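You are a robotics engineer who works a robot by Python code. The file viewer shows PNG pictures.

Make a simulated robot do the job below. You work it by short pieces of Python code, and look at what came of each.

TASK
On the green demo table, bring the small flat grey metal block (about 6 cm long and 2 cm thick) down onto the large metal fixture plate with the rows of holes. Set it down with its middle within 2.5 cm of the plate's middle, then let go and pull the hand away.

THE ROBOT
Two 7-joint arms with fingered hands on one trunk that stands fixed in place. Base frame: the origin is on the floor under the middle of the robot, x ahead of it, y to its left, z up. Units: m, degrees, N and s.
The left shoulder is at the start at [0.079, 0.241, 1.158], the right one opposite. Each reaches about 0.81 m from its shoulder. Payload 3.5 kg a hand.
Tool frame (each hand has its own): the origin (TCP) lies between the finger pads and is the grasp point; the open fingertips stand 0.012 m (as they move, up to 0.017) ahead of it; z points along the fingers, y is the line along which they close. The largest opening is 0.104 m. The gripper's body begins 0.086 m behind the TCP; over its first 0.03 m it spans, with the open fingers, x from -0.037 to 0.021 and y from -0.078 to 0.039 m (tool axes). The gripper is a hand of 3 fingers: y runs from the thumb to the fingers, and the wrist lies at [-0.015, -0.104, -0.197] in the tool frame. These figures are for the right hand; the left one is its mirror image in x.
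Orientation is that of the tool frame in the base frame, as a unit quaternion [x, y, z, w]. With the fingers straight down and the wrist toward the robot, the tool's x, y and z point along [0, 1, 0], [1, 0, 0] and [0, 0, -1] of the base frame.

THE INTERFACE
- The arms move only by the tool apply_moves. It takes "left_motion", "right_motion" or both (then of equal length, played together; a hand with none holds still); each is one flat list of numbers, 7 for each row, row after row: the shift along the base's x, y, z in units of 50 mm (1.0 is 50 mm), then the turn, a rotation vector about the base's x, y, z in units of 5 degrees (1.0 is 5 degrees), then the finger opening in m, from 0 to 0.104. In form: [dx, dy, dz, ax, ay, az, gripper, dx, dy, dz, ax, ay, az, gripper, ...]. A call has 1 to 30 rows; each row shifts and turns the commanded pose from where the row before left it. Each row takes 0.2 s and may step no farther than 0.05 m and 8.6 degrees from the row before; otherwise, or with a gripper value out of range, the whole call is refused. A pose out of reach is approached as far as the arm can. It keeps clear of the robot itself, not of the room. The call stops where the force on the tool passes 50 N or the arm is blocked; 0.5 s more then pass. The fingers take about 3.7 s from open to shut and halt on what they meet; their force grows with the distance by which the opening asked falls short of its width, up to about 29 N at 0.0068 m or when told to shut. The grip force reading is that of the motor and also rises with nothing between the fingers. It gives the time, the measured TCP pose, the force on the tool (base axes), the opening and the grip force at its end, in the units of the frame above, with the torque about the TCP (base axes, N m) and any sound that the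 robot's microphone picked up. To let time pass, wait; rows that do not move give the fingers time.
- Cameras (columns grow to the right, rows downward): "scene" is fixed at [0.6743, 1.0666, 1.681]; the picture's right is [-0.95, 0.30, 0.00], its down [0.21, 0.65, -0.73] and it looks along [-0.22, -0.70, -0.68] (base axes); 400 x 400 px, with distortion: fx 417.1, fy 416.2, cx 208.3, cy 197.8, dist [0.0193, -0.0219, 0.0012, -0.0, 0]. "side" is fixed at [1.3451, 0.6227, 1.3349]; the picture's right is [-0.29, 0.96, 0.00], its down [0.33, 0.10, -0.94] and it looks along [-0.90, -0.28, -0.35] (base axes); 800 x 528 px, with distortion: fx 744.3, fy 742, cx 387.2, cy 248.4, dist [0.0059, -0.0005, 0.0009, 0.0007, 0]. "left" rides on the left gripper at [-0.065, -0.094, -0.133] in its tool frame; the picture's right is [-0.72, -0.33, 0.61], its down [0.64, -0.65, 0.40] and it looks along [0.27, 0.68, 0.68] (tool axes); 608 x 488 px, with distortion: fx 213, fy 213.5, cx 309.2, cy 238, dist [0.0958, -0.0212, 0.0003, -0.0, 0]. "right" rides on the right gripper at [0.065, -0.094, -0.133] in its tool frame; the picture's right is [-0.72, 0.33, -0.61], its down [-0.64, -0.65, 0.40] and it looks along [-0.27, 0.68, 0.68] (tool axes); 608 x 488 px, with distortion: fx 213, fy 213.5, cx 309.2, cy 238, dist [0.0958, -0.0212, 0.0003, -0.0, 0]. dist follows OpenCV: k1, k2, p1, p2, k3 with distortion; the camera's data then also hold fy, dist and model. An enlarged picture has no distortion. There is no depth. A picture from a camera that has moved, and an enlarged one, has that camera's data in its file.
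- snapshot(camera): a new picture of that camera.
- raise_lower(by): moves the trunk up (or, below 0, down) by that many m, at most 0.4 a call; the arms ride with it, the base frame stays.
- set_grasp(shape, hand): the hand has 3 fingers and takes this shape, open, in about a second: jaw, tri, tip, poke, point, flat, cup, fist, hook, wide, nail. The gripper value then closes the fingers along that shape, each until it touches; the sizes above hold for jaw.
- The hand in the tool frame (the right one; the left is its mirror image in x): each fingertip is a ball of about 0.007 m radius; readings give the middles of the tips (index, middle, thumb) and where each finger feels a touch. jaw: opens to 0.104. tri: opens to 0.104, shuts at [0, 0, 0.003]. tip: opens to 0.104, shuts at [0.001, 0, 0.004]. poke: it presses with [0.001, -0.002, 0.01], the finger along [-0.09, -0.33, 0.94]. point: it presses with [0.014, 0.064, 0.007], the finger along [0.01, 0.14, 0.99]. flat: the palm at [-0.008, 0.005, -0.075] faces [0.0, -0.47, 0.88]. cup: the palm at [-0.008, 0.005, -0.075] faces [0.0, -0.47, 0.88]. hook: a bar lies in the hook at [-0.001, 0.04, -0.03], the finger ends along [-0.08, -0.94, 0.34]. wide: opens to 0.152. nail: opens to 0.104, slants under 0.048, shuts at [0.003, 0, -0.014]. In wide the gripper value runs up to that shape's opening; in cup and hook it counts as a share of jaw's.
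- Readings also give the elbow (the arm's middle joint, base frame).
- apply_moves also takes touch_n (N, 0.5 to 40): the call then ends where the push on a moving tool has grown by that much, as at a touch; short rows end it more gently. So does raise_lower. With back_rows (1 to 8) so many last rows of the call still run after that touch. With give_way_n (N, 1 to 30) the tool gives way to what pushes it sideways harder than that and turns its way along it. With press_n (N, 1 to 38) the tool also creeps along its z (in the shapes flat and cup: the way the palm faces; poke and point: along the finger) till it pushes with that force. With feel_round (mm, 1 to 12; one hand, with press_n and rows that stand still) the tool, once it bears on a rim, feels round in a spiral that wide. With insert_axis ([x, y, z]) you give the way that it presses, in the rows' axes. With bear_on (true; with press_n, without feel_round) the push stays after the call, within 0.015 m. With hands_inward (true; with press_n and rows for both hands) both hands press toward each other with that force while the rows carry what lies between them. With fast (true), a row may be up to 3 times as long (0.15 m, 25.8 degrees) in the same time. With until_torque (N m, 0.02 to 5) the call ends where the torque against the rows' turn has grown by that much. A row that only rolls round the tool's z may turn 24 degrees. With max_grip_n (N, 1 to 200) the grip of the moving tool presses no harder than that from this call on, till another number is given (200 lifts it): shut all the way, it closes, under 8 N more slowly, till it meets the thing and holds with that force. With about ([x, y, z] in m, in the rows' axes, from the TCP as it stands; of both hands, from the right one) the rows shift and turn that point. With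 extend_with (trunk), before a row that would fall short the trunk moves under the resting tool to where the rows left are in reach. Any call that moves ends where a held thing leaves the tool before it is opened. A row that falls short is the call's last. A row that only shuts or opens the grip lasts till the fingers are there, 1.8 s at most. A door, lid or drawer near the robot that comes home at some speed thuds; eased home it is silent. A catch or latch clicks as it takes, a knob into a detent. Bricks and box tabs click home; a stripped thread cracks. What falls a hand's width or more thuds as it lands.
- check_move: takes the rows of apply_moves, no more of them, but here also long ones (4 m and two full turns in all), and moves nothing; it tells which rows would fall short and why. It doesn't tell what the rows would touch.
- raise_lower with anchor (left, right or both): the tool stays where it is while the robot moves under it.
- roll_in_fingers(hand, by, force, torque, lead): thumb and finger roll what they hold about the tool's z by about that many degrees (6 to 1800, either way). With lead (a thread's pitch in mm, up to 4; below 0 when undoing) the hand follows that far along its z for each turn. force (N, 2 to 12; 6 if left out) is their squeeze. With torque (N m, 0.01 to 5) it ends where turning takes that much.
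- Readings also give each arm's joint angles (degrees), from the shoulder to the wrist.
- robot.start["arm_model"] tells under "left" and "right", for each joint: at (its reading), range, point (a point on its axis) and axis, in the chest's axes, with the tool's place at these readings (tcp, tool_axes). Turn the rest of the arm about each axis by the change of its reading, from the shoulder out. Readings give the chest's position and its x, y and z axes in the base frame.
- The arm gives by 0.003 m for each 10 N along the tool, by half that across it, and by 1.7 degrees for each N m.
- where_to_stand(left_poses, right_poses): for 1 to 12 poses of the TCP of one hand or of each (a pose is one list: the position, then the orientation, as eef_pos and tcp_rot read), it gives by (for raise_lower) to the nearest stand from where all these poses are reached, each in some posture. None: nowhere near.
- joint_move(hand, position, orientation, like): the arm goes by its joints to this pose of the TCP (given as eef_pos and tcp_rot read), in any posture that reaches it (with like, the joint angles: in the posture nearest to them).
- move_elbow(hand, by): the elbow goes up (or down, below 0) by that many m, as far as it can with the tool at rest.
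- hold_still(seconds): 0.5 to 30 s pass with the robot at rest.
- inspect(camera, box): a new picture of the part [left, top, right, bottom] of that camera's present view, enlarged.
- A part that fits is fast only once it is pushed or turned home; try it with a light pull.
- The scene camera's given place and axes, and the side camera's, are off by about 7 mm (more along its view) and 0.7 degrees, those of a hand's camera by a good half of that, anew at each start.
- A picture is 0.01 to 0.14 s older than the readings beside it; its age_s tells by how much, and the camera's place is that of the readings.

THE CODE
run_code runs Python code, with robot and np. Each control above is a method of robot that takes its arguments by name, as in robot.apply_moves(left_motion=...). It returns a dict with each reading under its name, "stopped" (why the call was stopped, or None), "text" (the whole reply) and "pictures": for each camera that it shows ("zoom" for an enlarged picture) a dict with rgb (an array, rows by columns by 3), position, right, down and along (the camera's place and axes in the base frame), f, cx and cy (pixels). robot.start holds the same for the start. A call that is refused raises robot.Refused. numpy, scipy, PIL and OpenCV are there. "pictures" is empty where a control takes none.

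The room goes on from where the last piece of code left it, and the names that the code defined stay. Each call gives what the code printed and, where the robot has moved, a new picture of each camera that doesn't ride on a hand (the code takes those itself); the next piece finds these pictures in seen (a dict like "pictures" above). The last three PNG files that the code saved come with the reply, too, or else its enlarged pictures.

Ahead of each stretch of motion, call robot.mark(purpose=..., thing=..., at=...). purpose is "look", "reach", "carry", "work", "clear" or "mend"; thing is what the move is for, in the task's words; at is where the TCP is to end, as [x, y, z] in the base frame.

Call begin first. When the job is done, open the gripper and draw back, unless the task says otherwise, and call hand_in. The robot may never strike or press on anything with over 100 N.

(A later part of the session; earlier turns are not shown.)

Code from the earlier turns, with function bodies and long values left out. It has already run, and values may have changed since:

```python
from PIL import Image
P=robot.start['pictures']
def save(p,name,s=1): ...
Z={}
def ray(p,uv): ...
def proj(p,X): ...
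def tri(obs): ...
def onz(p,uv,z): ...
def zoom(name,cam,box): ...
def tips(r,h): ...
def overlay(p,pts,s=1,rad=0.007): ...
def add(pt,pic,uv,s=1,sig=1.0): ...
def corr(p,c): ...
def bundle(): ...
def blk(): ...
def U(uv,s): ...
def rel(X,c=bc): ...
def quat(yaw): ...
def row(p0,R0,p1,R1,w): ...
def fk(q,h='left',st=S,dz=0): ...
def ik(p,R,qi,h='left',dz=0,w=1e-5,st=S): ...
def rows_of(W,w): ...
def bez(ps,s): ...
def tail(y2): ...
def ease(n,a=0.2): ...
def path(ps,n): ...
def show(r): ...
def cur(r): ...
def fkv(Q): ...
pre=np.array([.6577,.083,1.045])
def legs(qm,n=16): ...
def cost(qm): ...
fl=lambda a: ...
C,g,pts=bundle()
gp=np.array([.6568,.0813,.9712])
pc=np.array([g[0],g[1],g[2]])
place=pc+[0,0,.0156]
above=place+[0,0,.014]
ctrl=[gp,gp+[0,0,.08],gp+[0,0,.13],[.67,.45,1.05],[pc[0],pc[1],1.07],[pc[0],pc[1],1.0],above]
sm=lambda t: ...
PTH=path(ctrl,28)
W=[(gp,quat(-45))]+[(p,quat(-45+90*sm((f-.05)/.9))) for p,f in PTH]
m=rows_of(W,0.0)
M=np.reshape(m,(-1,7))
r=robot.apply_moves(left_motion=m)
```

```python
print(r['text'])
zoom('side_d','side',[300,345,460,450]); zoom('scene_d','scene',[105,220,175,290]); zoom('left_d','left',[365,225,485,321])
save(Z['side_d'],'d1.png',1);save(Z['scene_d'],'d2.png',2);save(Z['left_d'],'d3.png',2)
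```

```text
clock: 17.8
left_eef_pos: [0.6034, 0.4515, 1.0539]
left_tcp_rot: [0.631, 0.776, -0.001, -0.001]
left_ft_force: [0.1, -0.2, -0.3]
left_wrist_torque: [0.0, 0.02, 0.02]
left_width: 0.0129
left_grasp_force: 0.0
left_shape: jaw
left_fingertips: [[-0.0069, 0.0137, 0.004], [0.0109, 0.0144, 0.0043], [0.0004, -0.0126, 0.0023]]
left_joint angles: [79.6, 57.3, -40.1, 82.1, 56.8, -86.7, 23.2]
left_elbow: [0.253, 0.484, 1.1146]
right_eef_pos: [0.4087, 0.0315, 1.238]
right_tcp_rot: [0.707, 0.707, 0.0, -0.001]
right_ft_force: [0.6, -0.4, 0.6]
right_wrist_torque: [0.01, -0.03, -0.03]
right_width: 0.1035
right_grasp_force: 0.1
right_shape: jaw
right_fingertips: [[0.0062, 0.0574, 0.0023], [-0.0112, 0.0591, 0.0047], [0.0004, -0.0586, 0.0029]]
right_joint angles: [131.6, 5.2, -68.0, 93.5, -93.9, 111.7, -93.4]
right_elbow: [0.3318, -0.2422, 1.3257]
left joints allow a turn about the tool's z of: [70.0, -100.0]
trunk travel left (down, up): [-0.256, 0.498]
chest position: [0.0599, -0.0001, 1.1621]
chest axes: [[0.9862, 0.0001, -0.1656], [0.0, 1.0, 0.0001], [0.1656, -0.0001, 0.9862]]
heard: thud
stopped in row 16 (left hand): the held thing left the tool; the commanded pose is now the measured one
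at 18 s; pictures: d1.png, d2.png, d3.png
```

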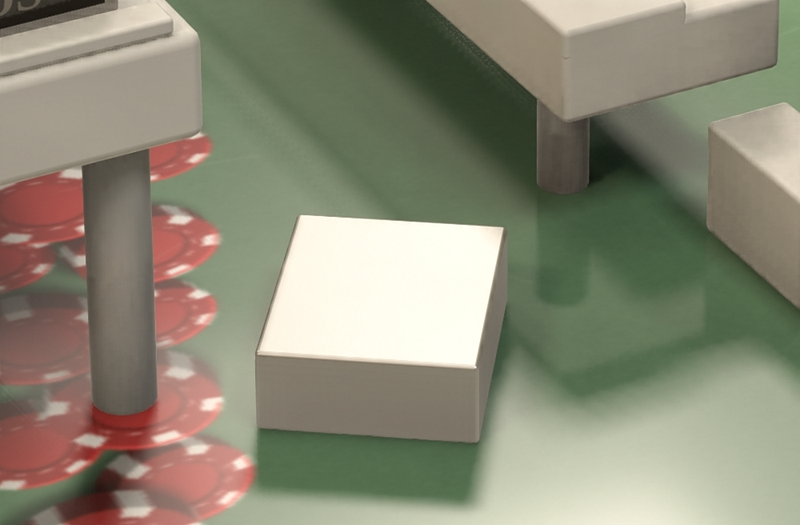

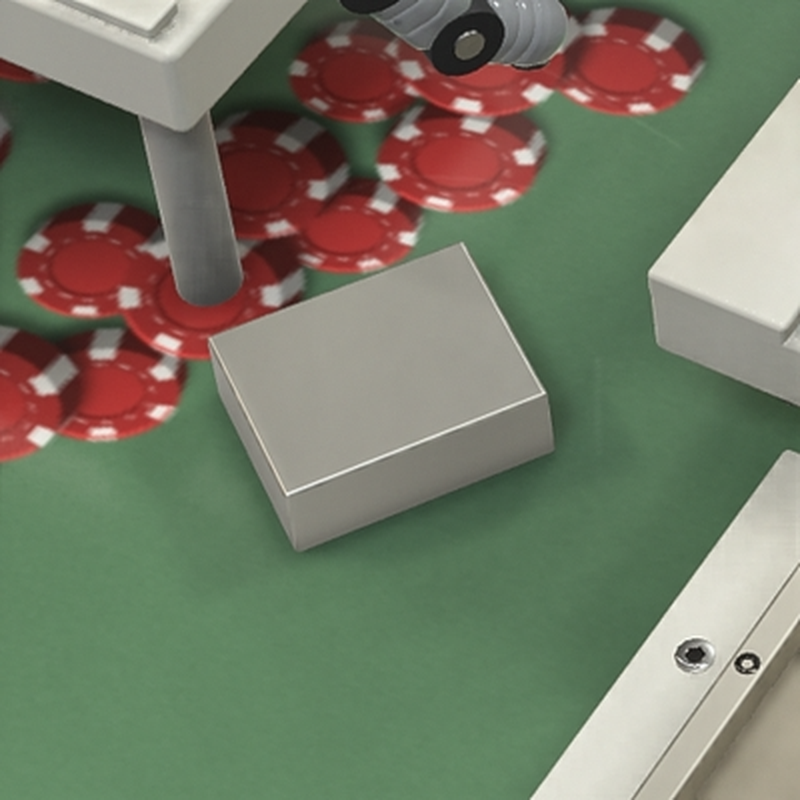

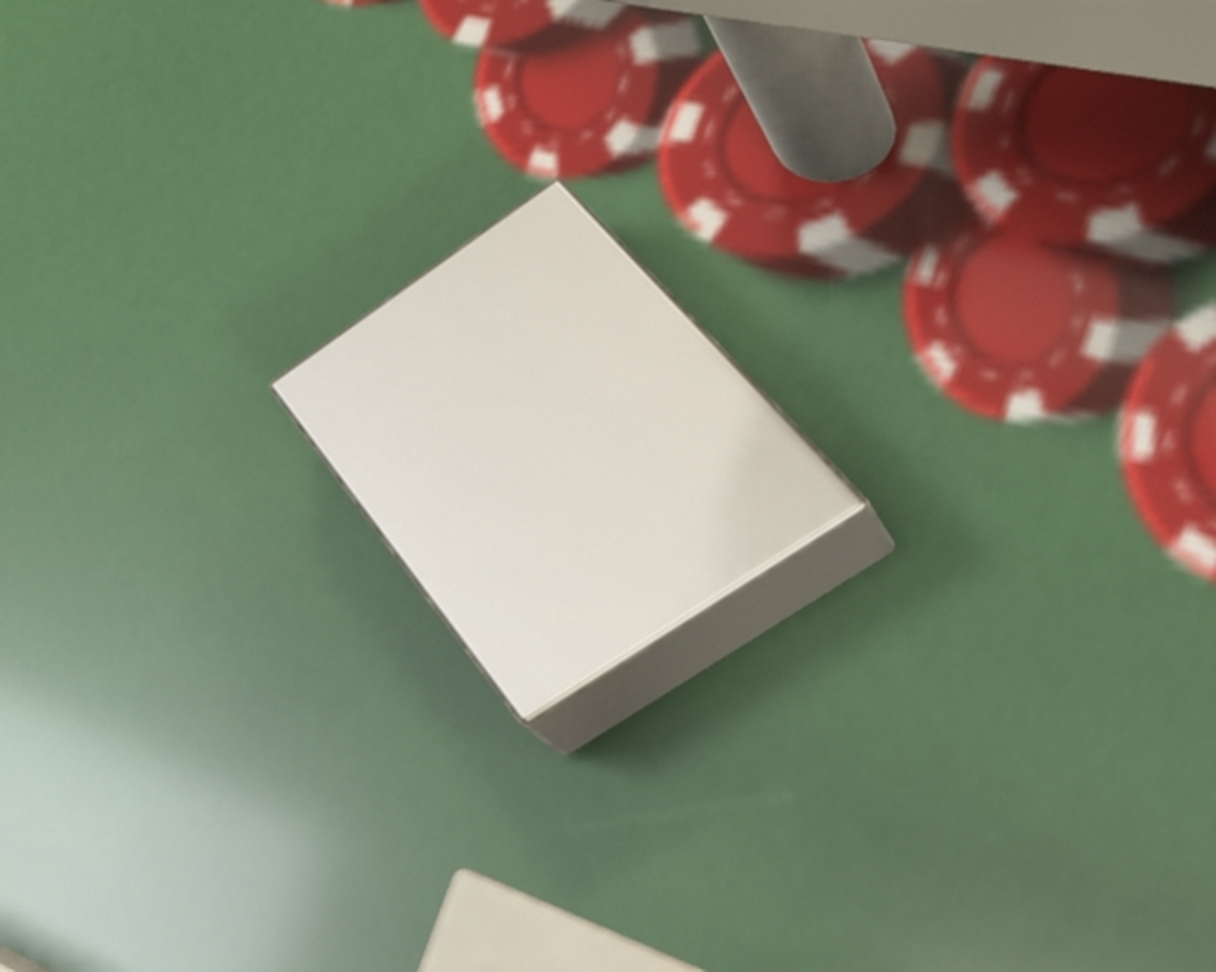

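```python
ZZ={k:corr(p,C[p['cam']]) for k,p in Z.items()}
D={'--':[(300,215),(463,243),(866,502)],'-+':[(504,227),(545,392),(524,718)],'++':[(476,367),(288,494),(272,386)],'+-':[(257,353),(210,340),(558,182)]}
Q={}
for k,(a,b,c) in D.items():
    Q[k],e=tri([(ZZ['side_d'],a),(ZZ['scene_d'],U(b,2)),(ZZ['left_d'],U(c,2))]); print(k,Q[k],e)
b2=np.mean(list(Q.values()),0); l=(Q['++']-Q['-+']+Q['+-']-Q['--'])/2; w=(Q['++']-Q['+-']+Q['-+']-Q['--'])/2
print(b2,np.linalg.norm(l),np.degrees(np.arctan2(l[1],l[0])),np.linalg.norm(w),np.degrees(np.arctan2(w[1],w[0])))
print('bottom',tri([(ZZ['side_d'],(478,442)),(ZZ['scene_d'],U((299,551),2))]))
print('card stand corner',tri([(ZZ['side_d'],(197,32)),(ZZ['scene_d'],U((176,58),2))]))
print('rail corner',tri([(ZZ['side_d'],(568,34)),(ZZ['scene_d'],U((650,273),2)),(ZZ['left_d'],U((460,870),2))]))
print('low rail corner',tri([(ZZ['side_d'],(710,124)),(ZZ['scene_d'],U((790,451),2))]))
d=np.abs(seen['side']['rgb'].astype(int)-P['side']['rgb']).max(2); Image.fromarray(np.clip(d*3,0,255).astype('uint8')).save('diff.png')
```

```text
-- [0.6211 0.3623 0.8796] [0.2, 0.8, 0.9]
-+ [0.6128 0.41   0.88  ] [0.0, 0.6, 0.6]
++ [0.6702 0.4204 0.8796] [0.1, 0.5, 0.5]
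+- [0.679  0.3727 0.8793] [0.3, 0.7, 0.6]
[0.6458 0.3913 0.8796] 0.058584688036813125 10.24288754618253 0.048515544821544125 100.15582765161228
bottom (array([0.6699, 0.4208, 0.8601]), [0.0, 0.0])
card stand corner (array([0.6732, 0.3588, 0.9533]), [0.7, 0.7])
rail corner (array([0.5883, 0.4181, 0.9194]), [0.4, 0.4, 0.7])
low rail corner (array([0.5671, 0.4486, 0.8888]), [0.2, 0.2])
at 18 s; pictures: diff.png
```

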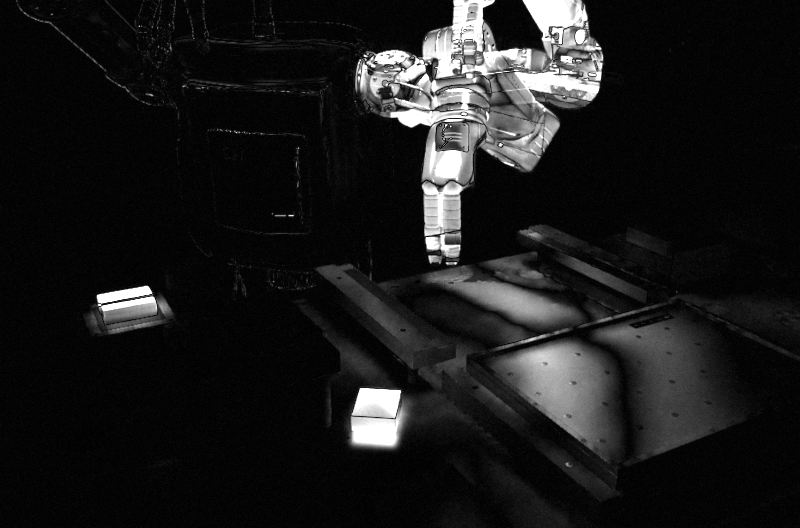

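```python
pa,Ra=cur(r); ya=np.degrees(np.arctan2(*Ra.apply([0,1,0])[[1,0]]))
g2=np.array([.6459,.3907,.8740])
PTH=path([pa,[g2[0],g2[1],1.04],[g2[0],g2[1],1.0],[g2[0],g2[1],.98],g2],17)
W=[(pa,Ra)]+[(p,quat(ya+(10.2-ya)*min(1,2*f))) for p,f in PTH]
print(np.array([p for p,_ in W])); m=rows_of(W,.078)
chk=robot.check_move(left_motion=m)['text']; print(chk)
if chk.startswith('every row'):
    robot.mark(purpose='mend',thing='small flat grey metal block',at=fl(g2))
    r=robot.apply_moves(left_motion=m); show(r)
zoom('side_e','side',[280,315,480,447]); zoom('scene_e','scene',[100,210,180,290]); zoom('left_e','left',[230,200,430,360])
```

```text
[[0.6034 0.4515 1.0539]
 [0.6047 0.4496 1.0534]
 [0.6087 0.4439 1.0519]
 [0.6153 0.4345 1.0487]
 [0.6238 0.4223 1.0425]
 [0.6316 0.4112 1.0338]
 [0.6379 0.4022 1.0221]
 [0.642  0.3963 1.0077]
 [0.6442 0.3931 0.9921]
 [0.6452 0.3917 0.976 ]
 [0.6457 0.3911 0.9599]
 [0.6458 0.3908 0.9438]
 [0.6459 0.3907 0.9276]
 [0.6459 0.3907 0.9115]
 [0.6459 0.3907 0.8954]
 [0.6459 0.3907 0.8835]
 [0.6459 0.3907 0.8764]
 [0.6459 0.3907 0.874 ]]
every row is in reach
left fingertips at the last pose, as now bent (base frame): [[0.656, 0.388, 0.87], [0.654, 0.405, 0.87], [0.638, 0.391, 0.871]]
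None {'eef_pos': [0.6458, 0.3927, 0.8742], 'tcp_rot': [0.64, 0.768, 0.001, 0.001], 'ft_force': [0.0, -0.7, -0.8], 'wrist_torque': [-0.01, 0.0, -0.01], 'width': 0.078, 'grasp_force': 0.2, 'shape': 'jaw', 'fingertips': [[-0.0067, 0.0448, 0.0038], [0.0108, 0.0454, 0.0041], [0.0, -0.0471, 0.0033]], 'joint angles': [63.4, 47.7, -46.7, 76.6, 45.2, -65.3, 31.2], 'elbow': [0.2666, 0.4511, 1.0425]}
['clock: 22.0', "left joints allow a turn about the tool's z of: [60.0, -90.0]", 'trunk travel left (down, up): [-0.256, 0.498]', 'chest position: [0.0598, -0.0, 1.162]', 'chest axes: [[0.9862, 0.0, -0.1655], [0.0, 1.0, 0.0], [0.1655, 0.0, 0.9862]]']
at 22 s; pictures: scene, side, 183_zoom.png, 184_zoom.png, 185_zoom.png
```

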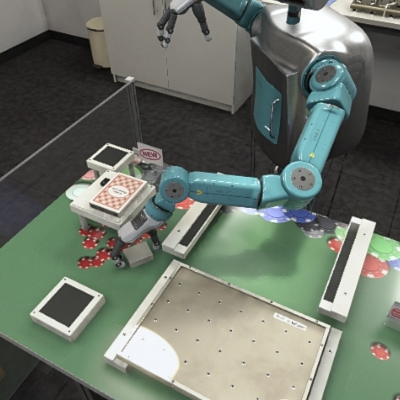

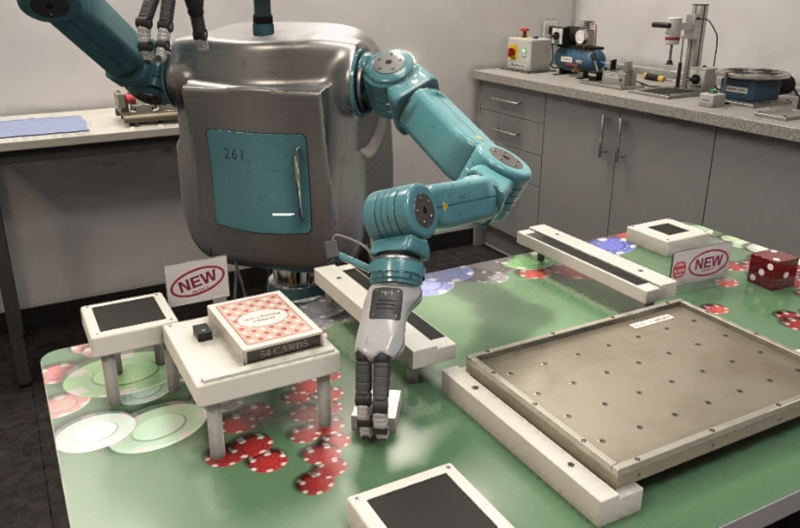

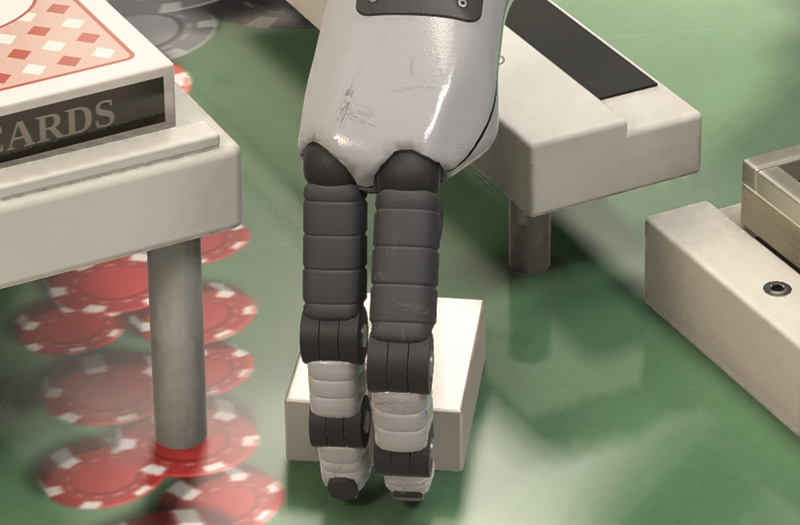

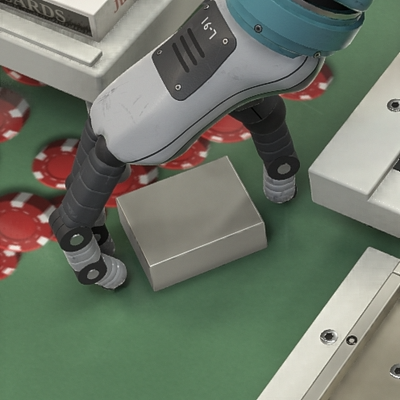

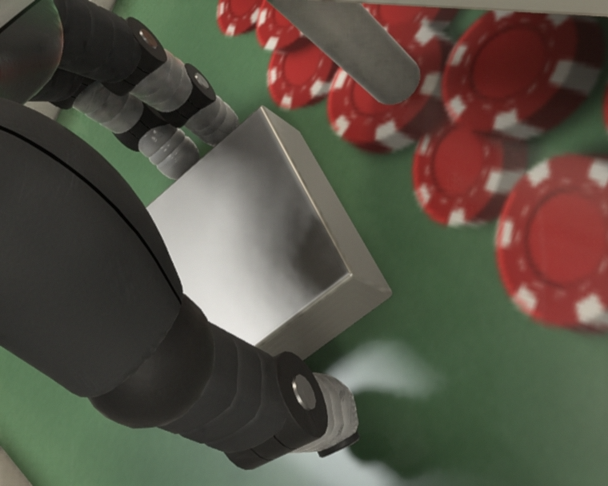

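```python
r=robot.apply_moves(left_motion=[0,0,0,0,0,0,0.0]*2,max_grip_n=18); show(r)
zoom('left_f0','left',[270,215,390,330])
if r['stopped'] is None and r['left_grasp_force']>8:
    robot.mark(purpose='mend',thing='small flat grey metal block',at=fl(g2+[0,0,.012]))
    r=robot.apply_moves(left_motion=sum([[0,0,d/.05,0,0,0,0.0] for d in(.003,.006,.003)],[])); show(r)
    zoom('left_f1','left',[270,215,390,330])
    r=robot.hold_still(seconds=1.0); show(r)
    zoom('left_f2','left',[270,215,390,330])
```

```text
None {'eef_pos': [0.6456, 0.3928, 0.8741], 'tcp_rot': [0.64, 0.768, 0.001, 0.001], 'ft_force': [-0.3, -0.7, 0.2], 'mean force': [0.03, 0.11, -0.12], 'wrist_torque': [-0.01, 0.0, -0.02], 'width': 0.0539, 'grasp_force': 18.1, 'shape': 'jaw', 'fingertips': [[-0.0068, 0.0343, 0.0031], [0.0101, 0.0354, 0.0043], [-0.0004, -0.035, 0.0027]], 'touch': [[-0.0061, 0.03, 0.0039], [0.0112, 0.0303, 0.0038], [-0.0001, -0.0305, 0.0033]], 'joint angles': [63.3, 47.7, -46.7, 76.7, 45.2, -65.3, 31.2], 'elbow': [0.2666, 0.4511, 1.0425]}
['clock: 23.7', "left joints allow a turn about the tool's z of: [60.0, -90.0]", 'trunk travel left (down, up): [-0.256, 0.498]', 'chest position: [0.0598, -0.0, 1.162]', 'chest axes: [[0.9862, 0.0, -0.1656], [0.0, 1.0, 0.0], [0.1656, 0.0, 0.9862]]']
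None {'eef_pos': [0.6461, 0.3924, 0.8858], 'tcp_rot': [0.641, 0.768, 0.001, 0.001], 'ft_force': [-0.3, 0.0, -1.3], 'wrist_torque': [0.0, 0.03, -0.04], 'width': 0.0535, 'grasp_force': 18.0, 'shape': 'jaw', 'fingertips': [[-0.0068, 0.0343, 0.0031], [0.0101, 0.0354, 0.0043], [-0.0004, -0.035, 0.0027]], 'touch': [[-0.0059, 0.0303, 0.0043], [0.0108, 0.0299, 0.0042], [-0.0001, -0.0308, 0.0035]], 'joint angles': [64.3, 47.9, -46.4, 77.2, 45.6, -66.8, 30.9], 'elbow': [0.2697, 0.4481, 1.0496]}
['clock: 24.8', "left joints allow a turn about the tool's z of: [60.0, -90.0]", 'trunk travel left (down, up): [-0.256, 0.498]', 'chest position: [0.06, 0.0001, 1.162]', 'chest axes: [[0.9862, 0.0, -0.1657], [0.0, 1.0, 0.0], [0.1657, 0.0, 0.9862]]']
None {'eef_pos': [0.646, 0.3925, 0.8858], 'tcp_rot': [0.64, 0.768, 0.001, 0.001], 'ft_force': [0.8, -0.1, -1.6], 'mean force': [0.34, 0.31, -1.48], 'wrist_torque': [0.03, 0.0, 0.01], 'width': 0.0535, 'grasp_force': 18.6, 'shape': 'jaw', 'fingertips': [[-0.0068, 0.0343, 0.0031], [0.0101, 0.0354, 0.0043], [-0.0004, -0.035, 0.0027]], 'touch': [[-0.0054, 0.0299, 0.0045], [0.0111, 0.0308, 0.0042], [0.0003, -0.0301, 0.0035]], 'joint angles': [64.3, 47.9, -46.4, 77.2, 45.6, -66.7, 31.0], 'elbow': [0.2694, 0.4512, 1.051]}
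['clock: 25.8', 'trunk travel left (down, up): [-0.256, 0.498]', 'chest position: [0.0599, 0.0001, 1.162]', 'chest axes: [[0.9862, 0.0, -0.1657], [0.0, 1.0, -0.0001], [0.1657, 0.0001, 0.9862]]']
at 26 s; pictures: scene, side, 188_zoom.png, 190_zoom.png, 192_zoom.png
```

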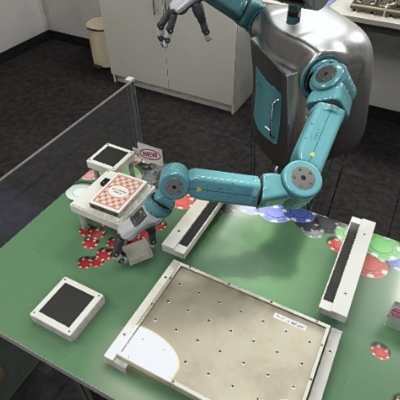

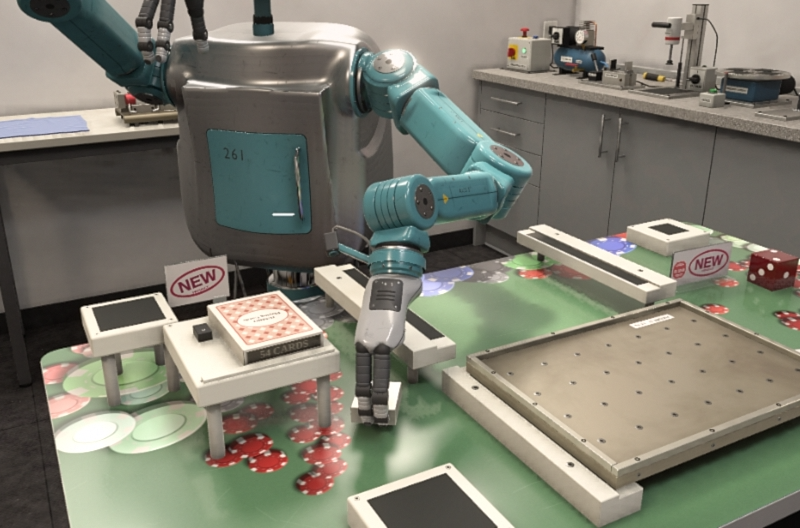

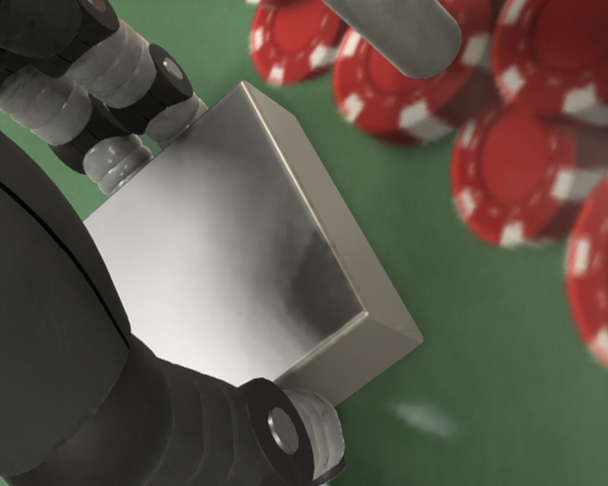

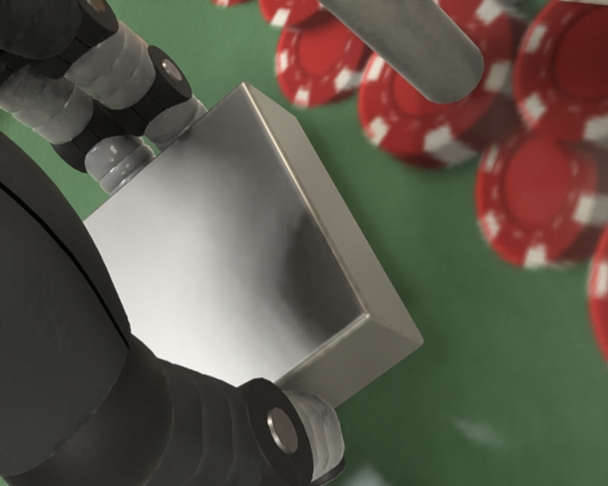

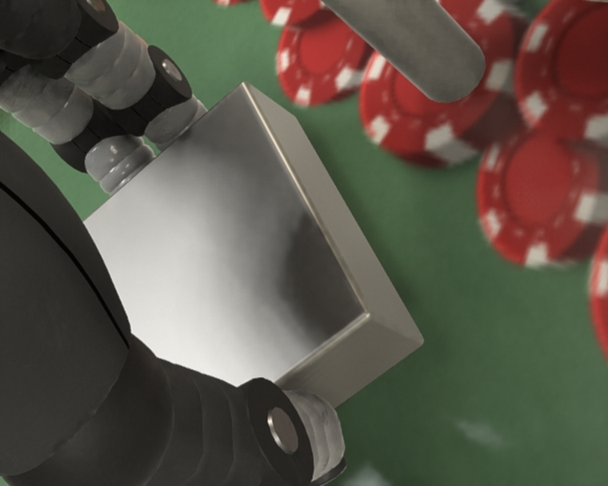

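```python
st=g2+[0,0,.012]; place=pc+[0,0,.0142]; above=place+[0,0,.009]
ctrl=[st,st+[0,0,.05],st+[.005,.01,.09],[.61,.53,.965],[pc[0],pc[1],.965],[pc[0],pc[1],.96],above]
W=[(st,quat(10.2))]+[(p,quat(10.2+34.8*sm((f-.12)/.8))) for p,f in path(ctrl,22)]
print(np.array([p for p,_ in W])); m=rows_of(W,0.0)
chk=robot.check_move(left_motion=rows_of(W+[(place,quat(45))],0.0))['text']; print(chk)
if chk.startswith('every row'):
    robot.mark(purpose='carry',thing='small flat grey metal block',at=fl(place))
    r=robot.apply_moves(left_motion=m); show(r)
zoom('side_c','side',[560,300,760,432]); zoom('scene_c','scene',[180,290,270,380]); zoom('left_c','left',[270,215,390,330])
```

```text
[[0.6459 0.3907 0.886 ]
 [0.6459 0.3907 0.8885]
 [0.6459 0.3909 0.8959]
 [0.6459 0.3925 0.9081]
 [0.6448 0.399  0.9241]
 [0.6408 0.4142 0.9388]
 [0.6348 0.433  0.9479]
 [0.6278 0.4528 0.9535]
 [0.6203 0.4729 0.9573]
 [0.6123 0.493  0.9597]
 [0.6041 0.5131 0.9614]
 [0.5957 0.5332 0.9623]
 [0.587  0.5531 0.9628]
 [0.5781 0.573  0.9628]
 [0.5691 0.5928 0.9623]
 [0.5598 0.6125 0.9614]
 [0.5504 0.6321 0.9598]
 [0.5409 0.6515 0.9573]
 [0.5313 0.6705 0.9529]
 [0.5242 0.6841 0.9452]
 [0.5216 0.689  0.9344]
 [0.5214 0.6894 0.927 ]
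 [0.5214 0.6894 0.9246]]
every row is in reach
left fingertips at the last pose, as now bent (base frame): [[0.549, 0.71, 0.912], [0.538, 0.723, 0.912], [0.496, 0.666, 0.913]]
None {'eef_pos': [0.5212, 0.6898, 0.9241], 'tcp_rot': [0.381, 0.924, 0.001, 0.0], 'ft_force': [0.0, 0.1, -1.3], 'wrist_torque': [-0.02, -0.01, -0.01], 'width': 0.0518, 'grasp_force': 17.6, 'shape': 'jaw', 'fingertips': [[-0.007, 0.0333, 0.0038], [0.0101, 0.0354, 0.0043], [-0.0009, -0.0348, 0.0029]], 'touch': [[-0.0073, 0.0305, 0.004], [0.011, 0.0301, 0.004], [-0.0004, -0.0301, 0.0032]], 'joint angles': [58.0, 71.9, -36.9, 62.0, 54.4, -63.4, 32.3], 'elbow': [0.1738, 0.5229, 1.1027]}
['clock: 30.6', "left joints allow a turn about the tool's z of: [40.0, -60.0]", 'trunk travel left (down, up): [-0.256, 0.498]', 'chest position: [0.0597, 0.0001, 1.1623]', 'chest axes: [[0.9863, 0.0, -0.1652], [0.0, 1.0, -0.0001], [0.1652, 0.0001, 0.9863]]']
at 31 s; pictures: scene, side, 196_zoom.png, 197_zoom.png, 198_zoom.png
```

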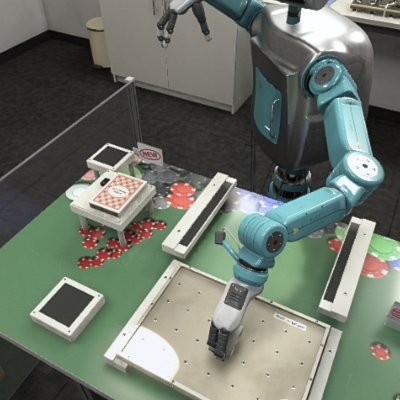

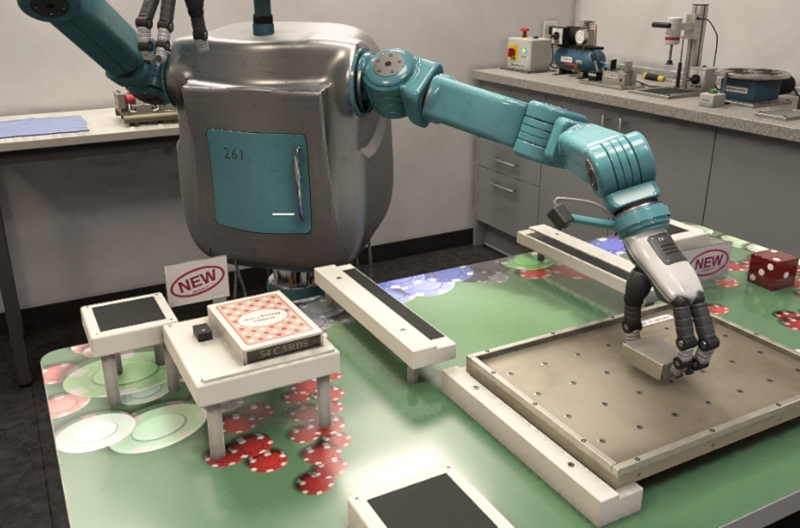

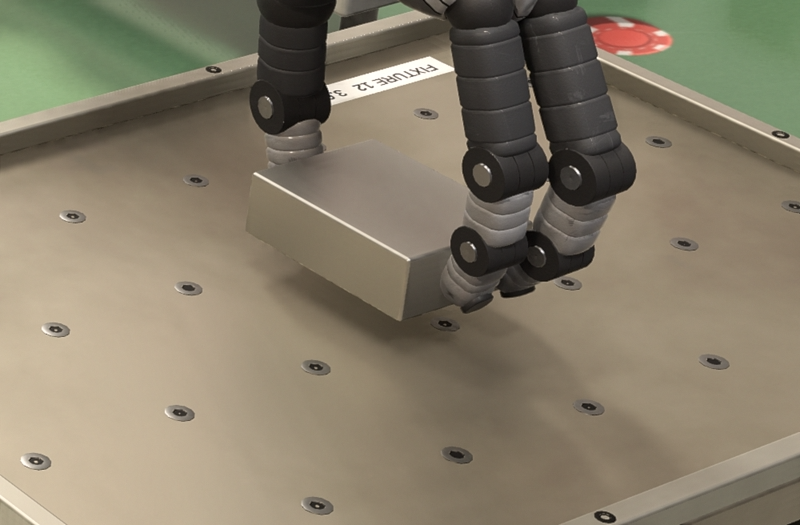

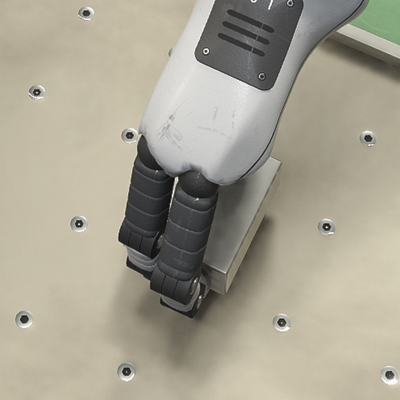

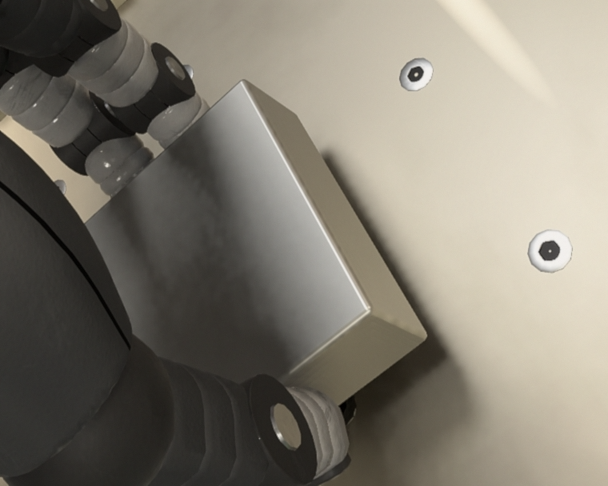

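```python
r=robot.apply_moves(left_motion=sum([[0,0,-d/.05,0,0,0,0.0] for d in(.003,.003,.002,.001,.001,.001,.001)],[]),touch_n=3); show(r)
zoom('side_h','side',[580,320,740,426])
```

```text
stopped in row 7 (left hand): the force on the tool changed by as much as was asked; the commanded pose now lies on the row's line, as far along as the tool got {'eef_pos': [0.5207, 0.6908, 0.915], 'tcp_rot': [0.381, 0.924, 0.002, 0.0], 'ft_force': [-0.2, 1.2, 0.6], 'wrist_torque': [0.0, 0.01, 0.01], 'width': 0.0516, 'grasp_force': 17.8, 'shape': 'jaw', 'fingertips': [[-0.007, 0.0333, 0.0038], [0.0101, 0.0354, 0.0043], [-0.0009, -0.0348, 0.0029]], 'touch': [[-0.0071, 0.0295, 0.0036], [0.011, 0.0302, 0.0038], [-0.0015, -0.0295, 0.0027]], 'joint angles': [57.0, 71.4, -37.0, 61.4, 54.2, -62.0, 32.5], 'elbow': [0.1759, 0.5203, 1.1014]}
['clock: 32.5', "left joints allow a turn about the tool's z of: [40.0, -60.0]", 'trunk travel left (down, up): [-0.256, 0.498]', 'chest position: [0.0597, -0.0001, 1.1623]', 'chest axes: [[0.9863, 0.0, -0.1653], [0.0, 1.0, 0.0001], [0.1653, -0.0001, 0.9863]]', "stopped in row 7 (left hand): the force on the tool changed by as much as was asked; the commanded pose now lies on the row's line, as far along as the tool got"]
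at 32 s; pictures: scene, side, 201_zoom.png
```

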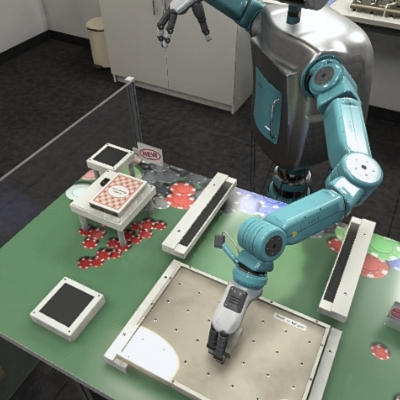

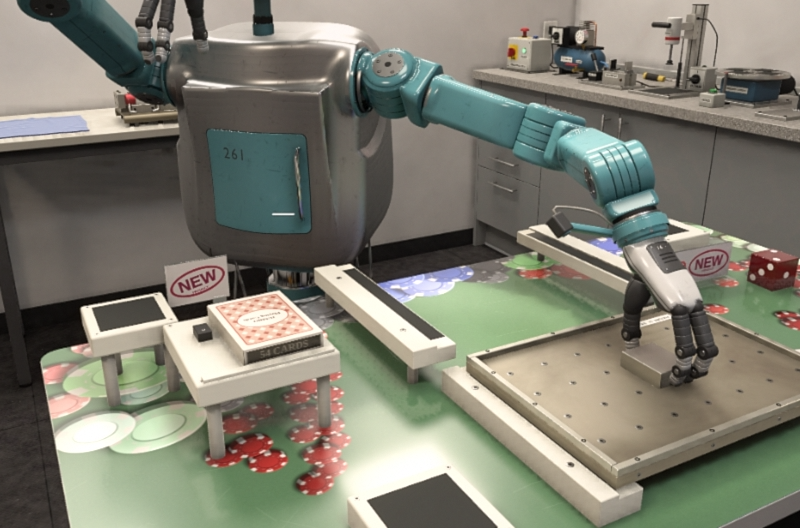

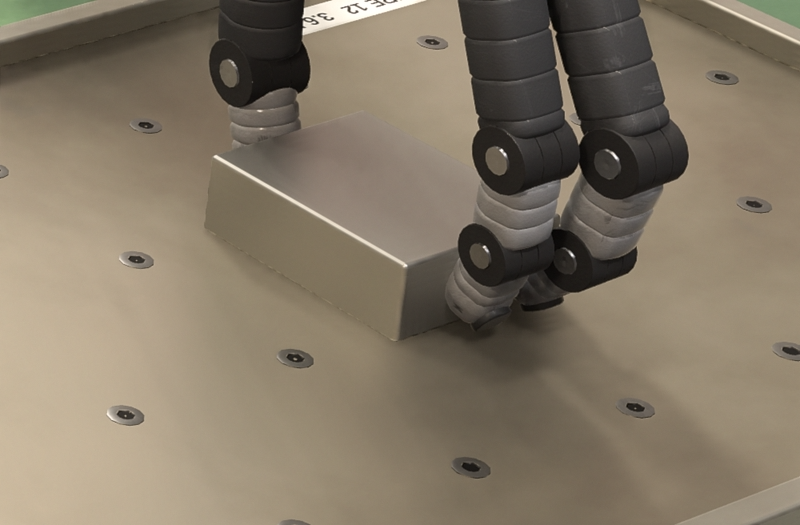

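```python
pa,_=cur(r); end=pa+[-.04,-.05,.17]
W=[(pa,quat(45))]+[(p,quat(45)) for p,f in path([pa,pa+[0,0,.06],pa+[0,0,.11],end],9)]
m=[0,0,0,0,0,0,.086]+rows_of(W,.104)
print(robot.check_move(left_motion=m)['text'])
robot.mark(purpose='clear',thing='small flat grey metal block',at=fl(end))
r=robot.apply_moves(left_motion=m[:7]); show(r)
if r['left_width']>.075:
    r=robot.apply_moves(left_motion=m[7:]); show(r)
zoom('side_z','side',[580,320,740,426]); zoom('scene_z','scene',[180,290,270,380]); zoom('side_all','side',[60,230,460,494])
```

```text
every row is in reach
left fingertips at the last pose, as now bent (base frame): [[0.51, 0.66, 1.082], [0.498, 0.673, 1.082], [0.457, 0.615, 1.083]]
None {'eef_pos': [0.5207, 0.6908, 0.9148], 'tcp_rot': [0.381, 0.924, 0.001, 0.0], 'ft_force': [-0.6, 0.5, -0.5], 'mean force': [0.16, 0.12, 0.03], 'wrist_torque': [-0.03, -0.01, 0.03], 'width': 0.0872, 'grasp_force': 0.1, 'shape': 'jaw', 'fingertips': [[-0.006, 0.0502, 0.0037], [0.0106, 0.0497, 0.0034], [-0.0006, -0.0521, 0.003]], 'joint angles': [57.0, 71.3, -36.9, 61.3, 54.3, -62.0, 32.5], 'elbow': [0.1759, 0.5203, 1.1014]}
['clock: 33.9', "left joints allow a turn about the tool's z of: [40.0, -60.0]", 'trunk travel left (down, up): [-0.256, 0.498]', 'chest position: [0.0597, -0.0, 1.1623]', 'chest axes: [[0.9863, 0.0, -0.1653], [0.0, 1.0, 0.0], [0.1653, 0.0, 0.9863]]']
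None {'eef_pos': [0.4811, 0.64, 1.0873], 'tcp_rot': [0.381, 0.924, 0.002, 0.0], 'ft_force': [-0.1, 0.5, 0.5], 'wrist_torque': [0.02, 0.01, -0.02], 'width': 0.0971, 'grasp_force': 0.1, 'shape': 'jaw', 'fingertips': [[-0.0062, 0.0594, 0.0031], [0.0111, 0.059, 0.0041], [0.0003, -0.0593, 0.0021]], 'joint angles': [71.7, 78.6, -30.5, 81.0, 54.7, -90.9, 34.7], 'elbow': [0.1527, 0.5349, 1.1459]}
['clock: 36.0', "left joints allow a turn about the tool's z of: [70.0, -50.0]", 'trunk travel left (down, up): [-0.256, 0.498]', 'chest position: [0.0596, -0.0, 1.1623]', 'chest axes: [[0.9863, 0.0, -0.1652], [0.0, 1.0, 0.0], [0.1652, 0.0, 0.9863]]']
at 36 s; pictures: scene, side, 206_zoom.png, 207_zoom.png, 208_zoom.png
```

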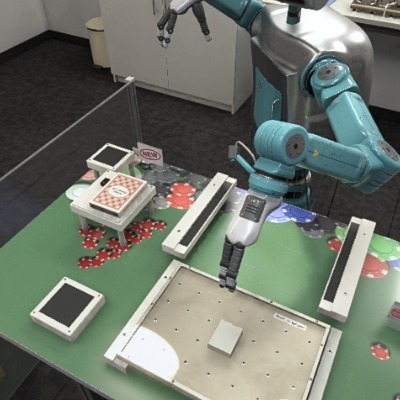

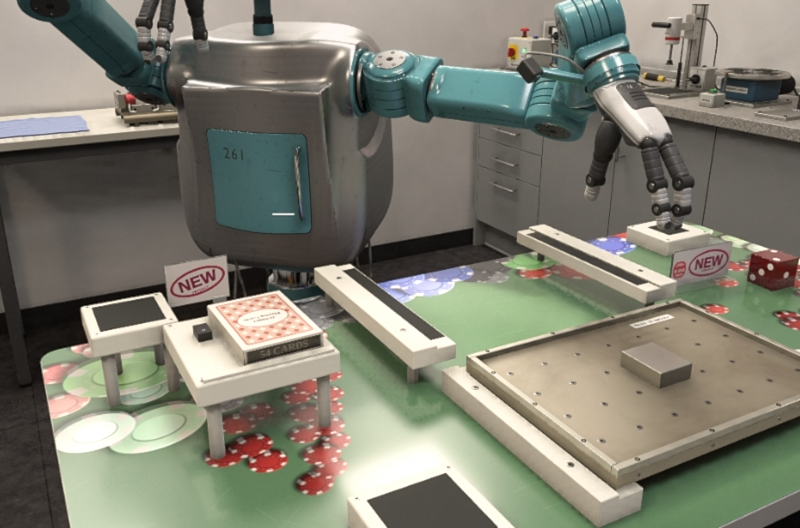

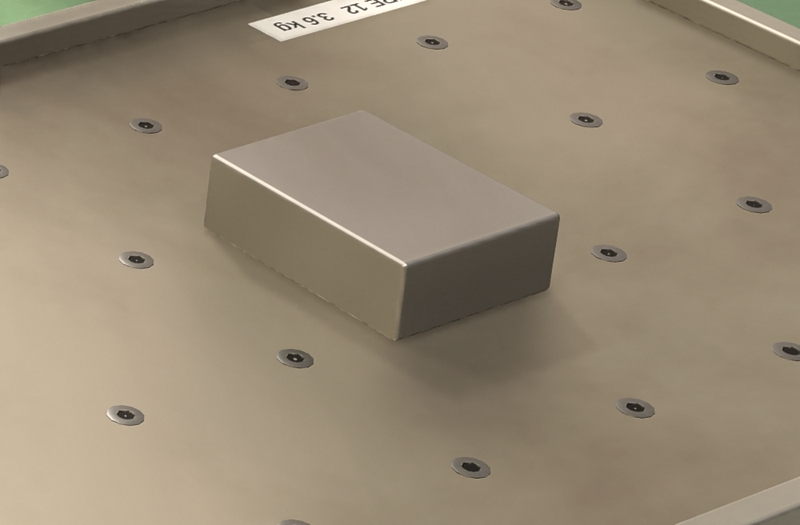

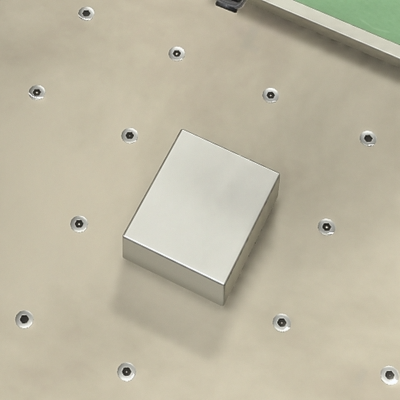

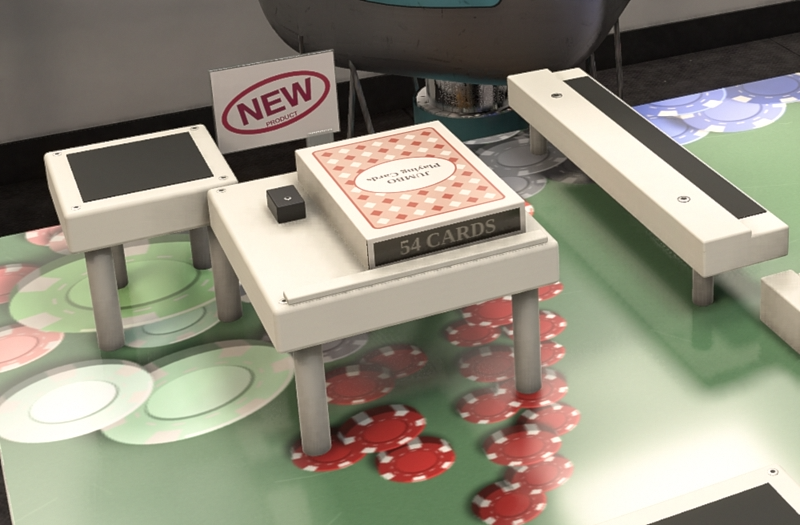

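```python
ZZ={k:corr(p,C[p['cam']]) for k,p in Z.items()}
Xs=[tri([(ZZ['side_z'],a),(ZZ['scene_z'],b)]) for a,b in[((214,156),(183,130)),((362,110),(280,174)),((559,215),(224,285)),((406,265),(123,236))]]
print(Xs); c=np.mean([x for x,_ in Xs],0); print(c,pc,np.linalg.norm((c-pc)[:2]))
```

```text
[(array([0.518 , 0.6518, 0.9201]), [0.2, 0.2]), (array([0.4836, 0.6859, 0.9202]), [0.4, 0.4]), (array([0.5255, 0.7277, 0.9204]), [0.1, 0.1]), (array([0.5601, 0.6933, 0.9206]), [0.1, 0.1])]
[0.5218 0.6897 0.9203] [0.5214 0.6894 0.9014] 0.0005105312568956877
at 36 s; pictures: none, as the robot has not moved
```

Request:
hand_in()

```text
Handed in.
```

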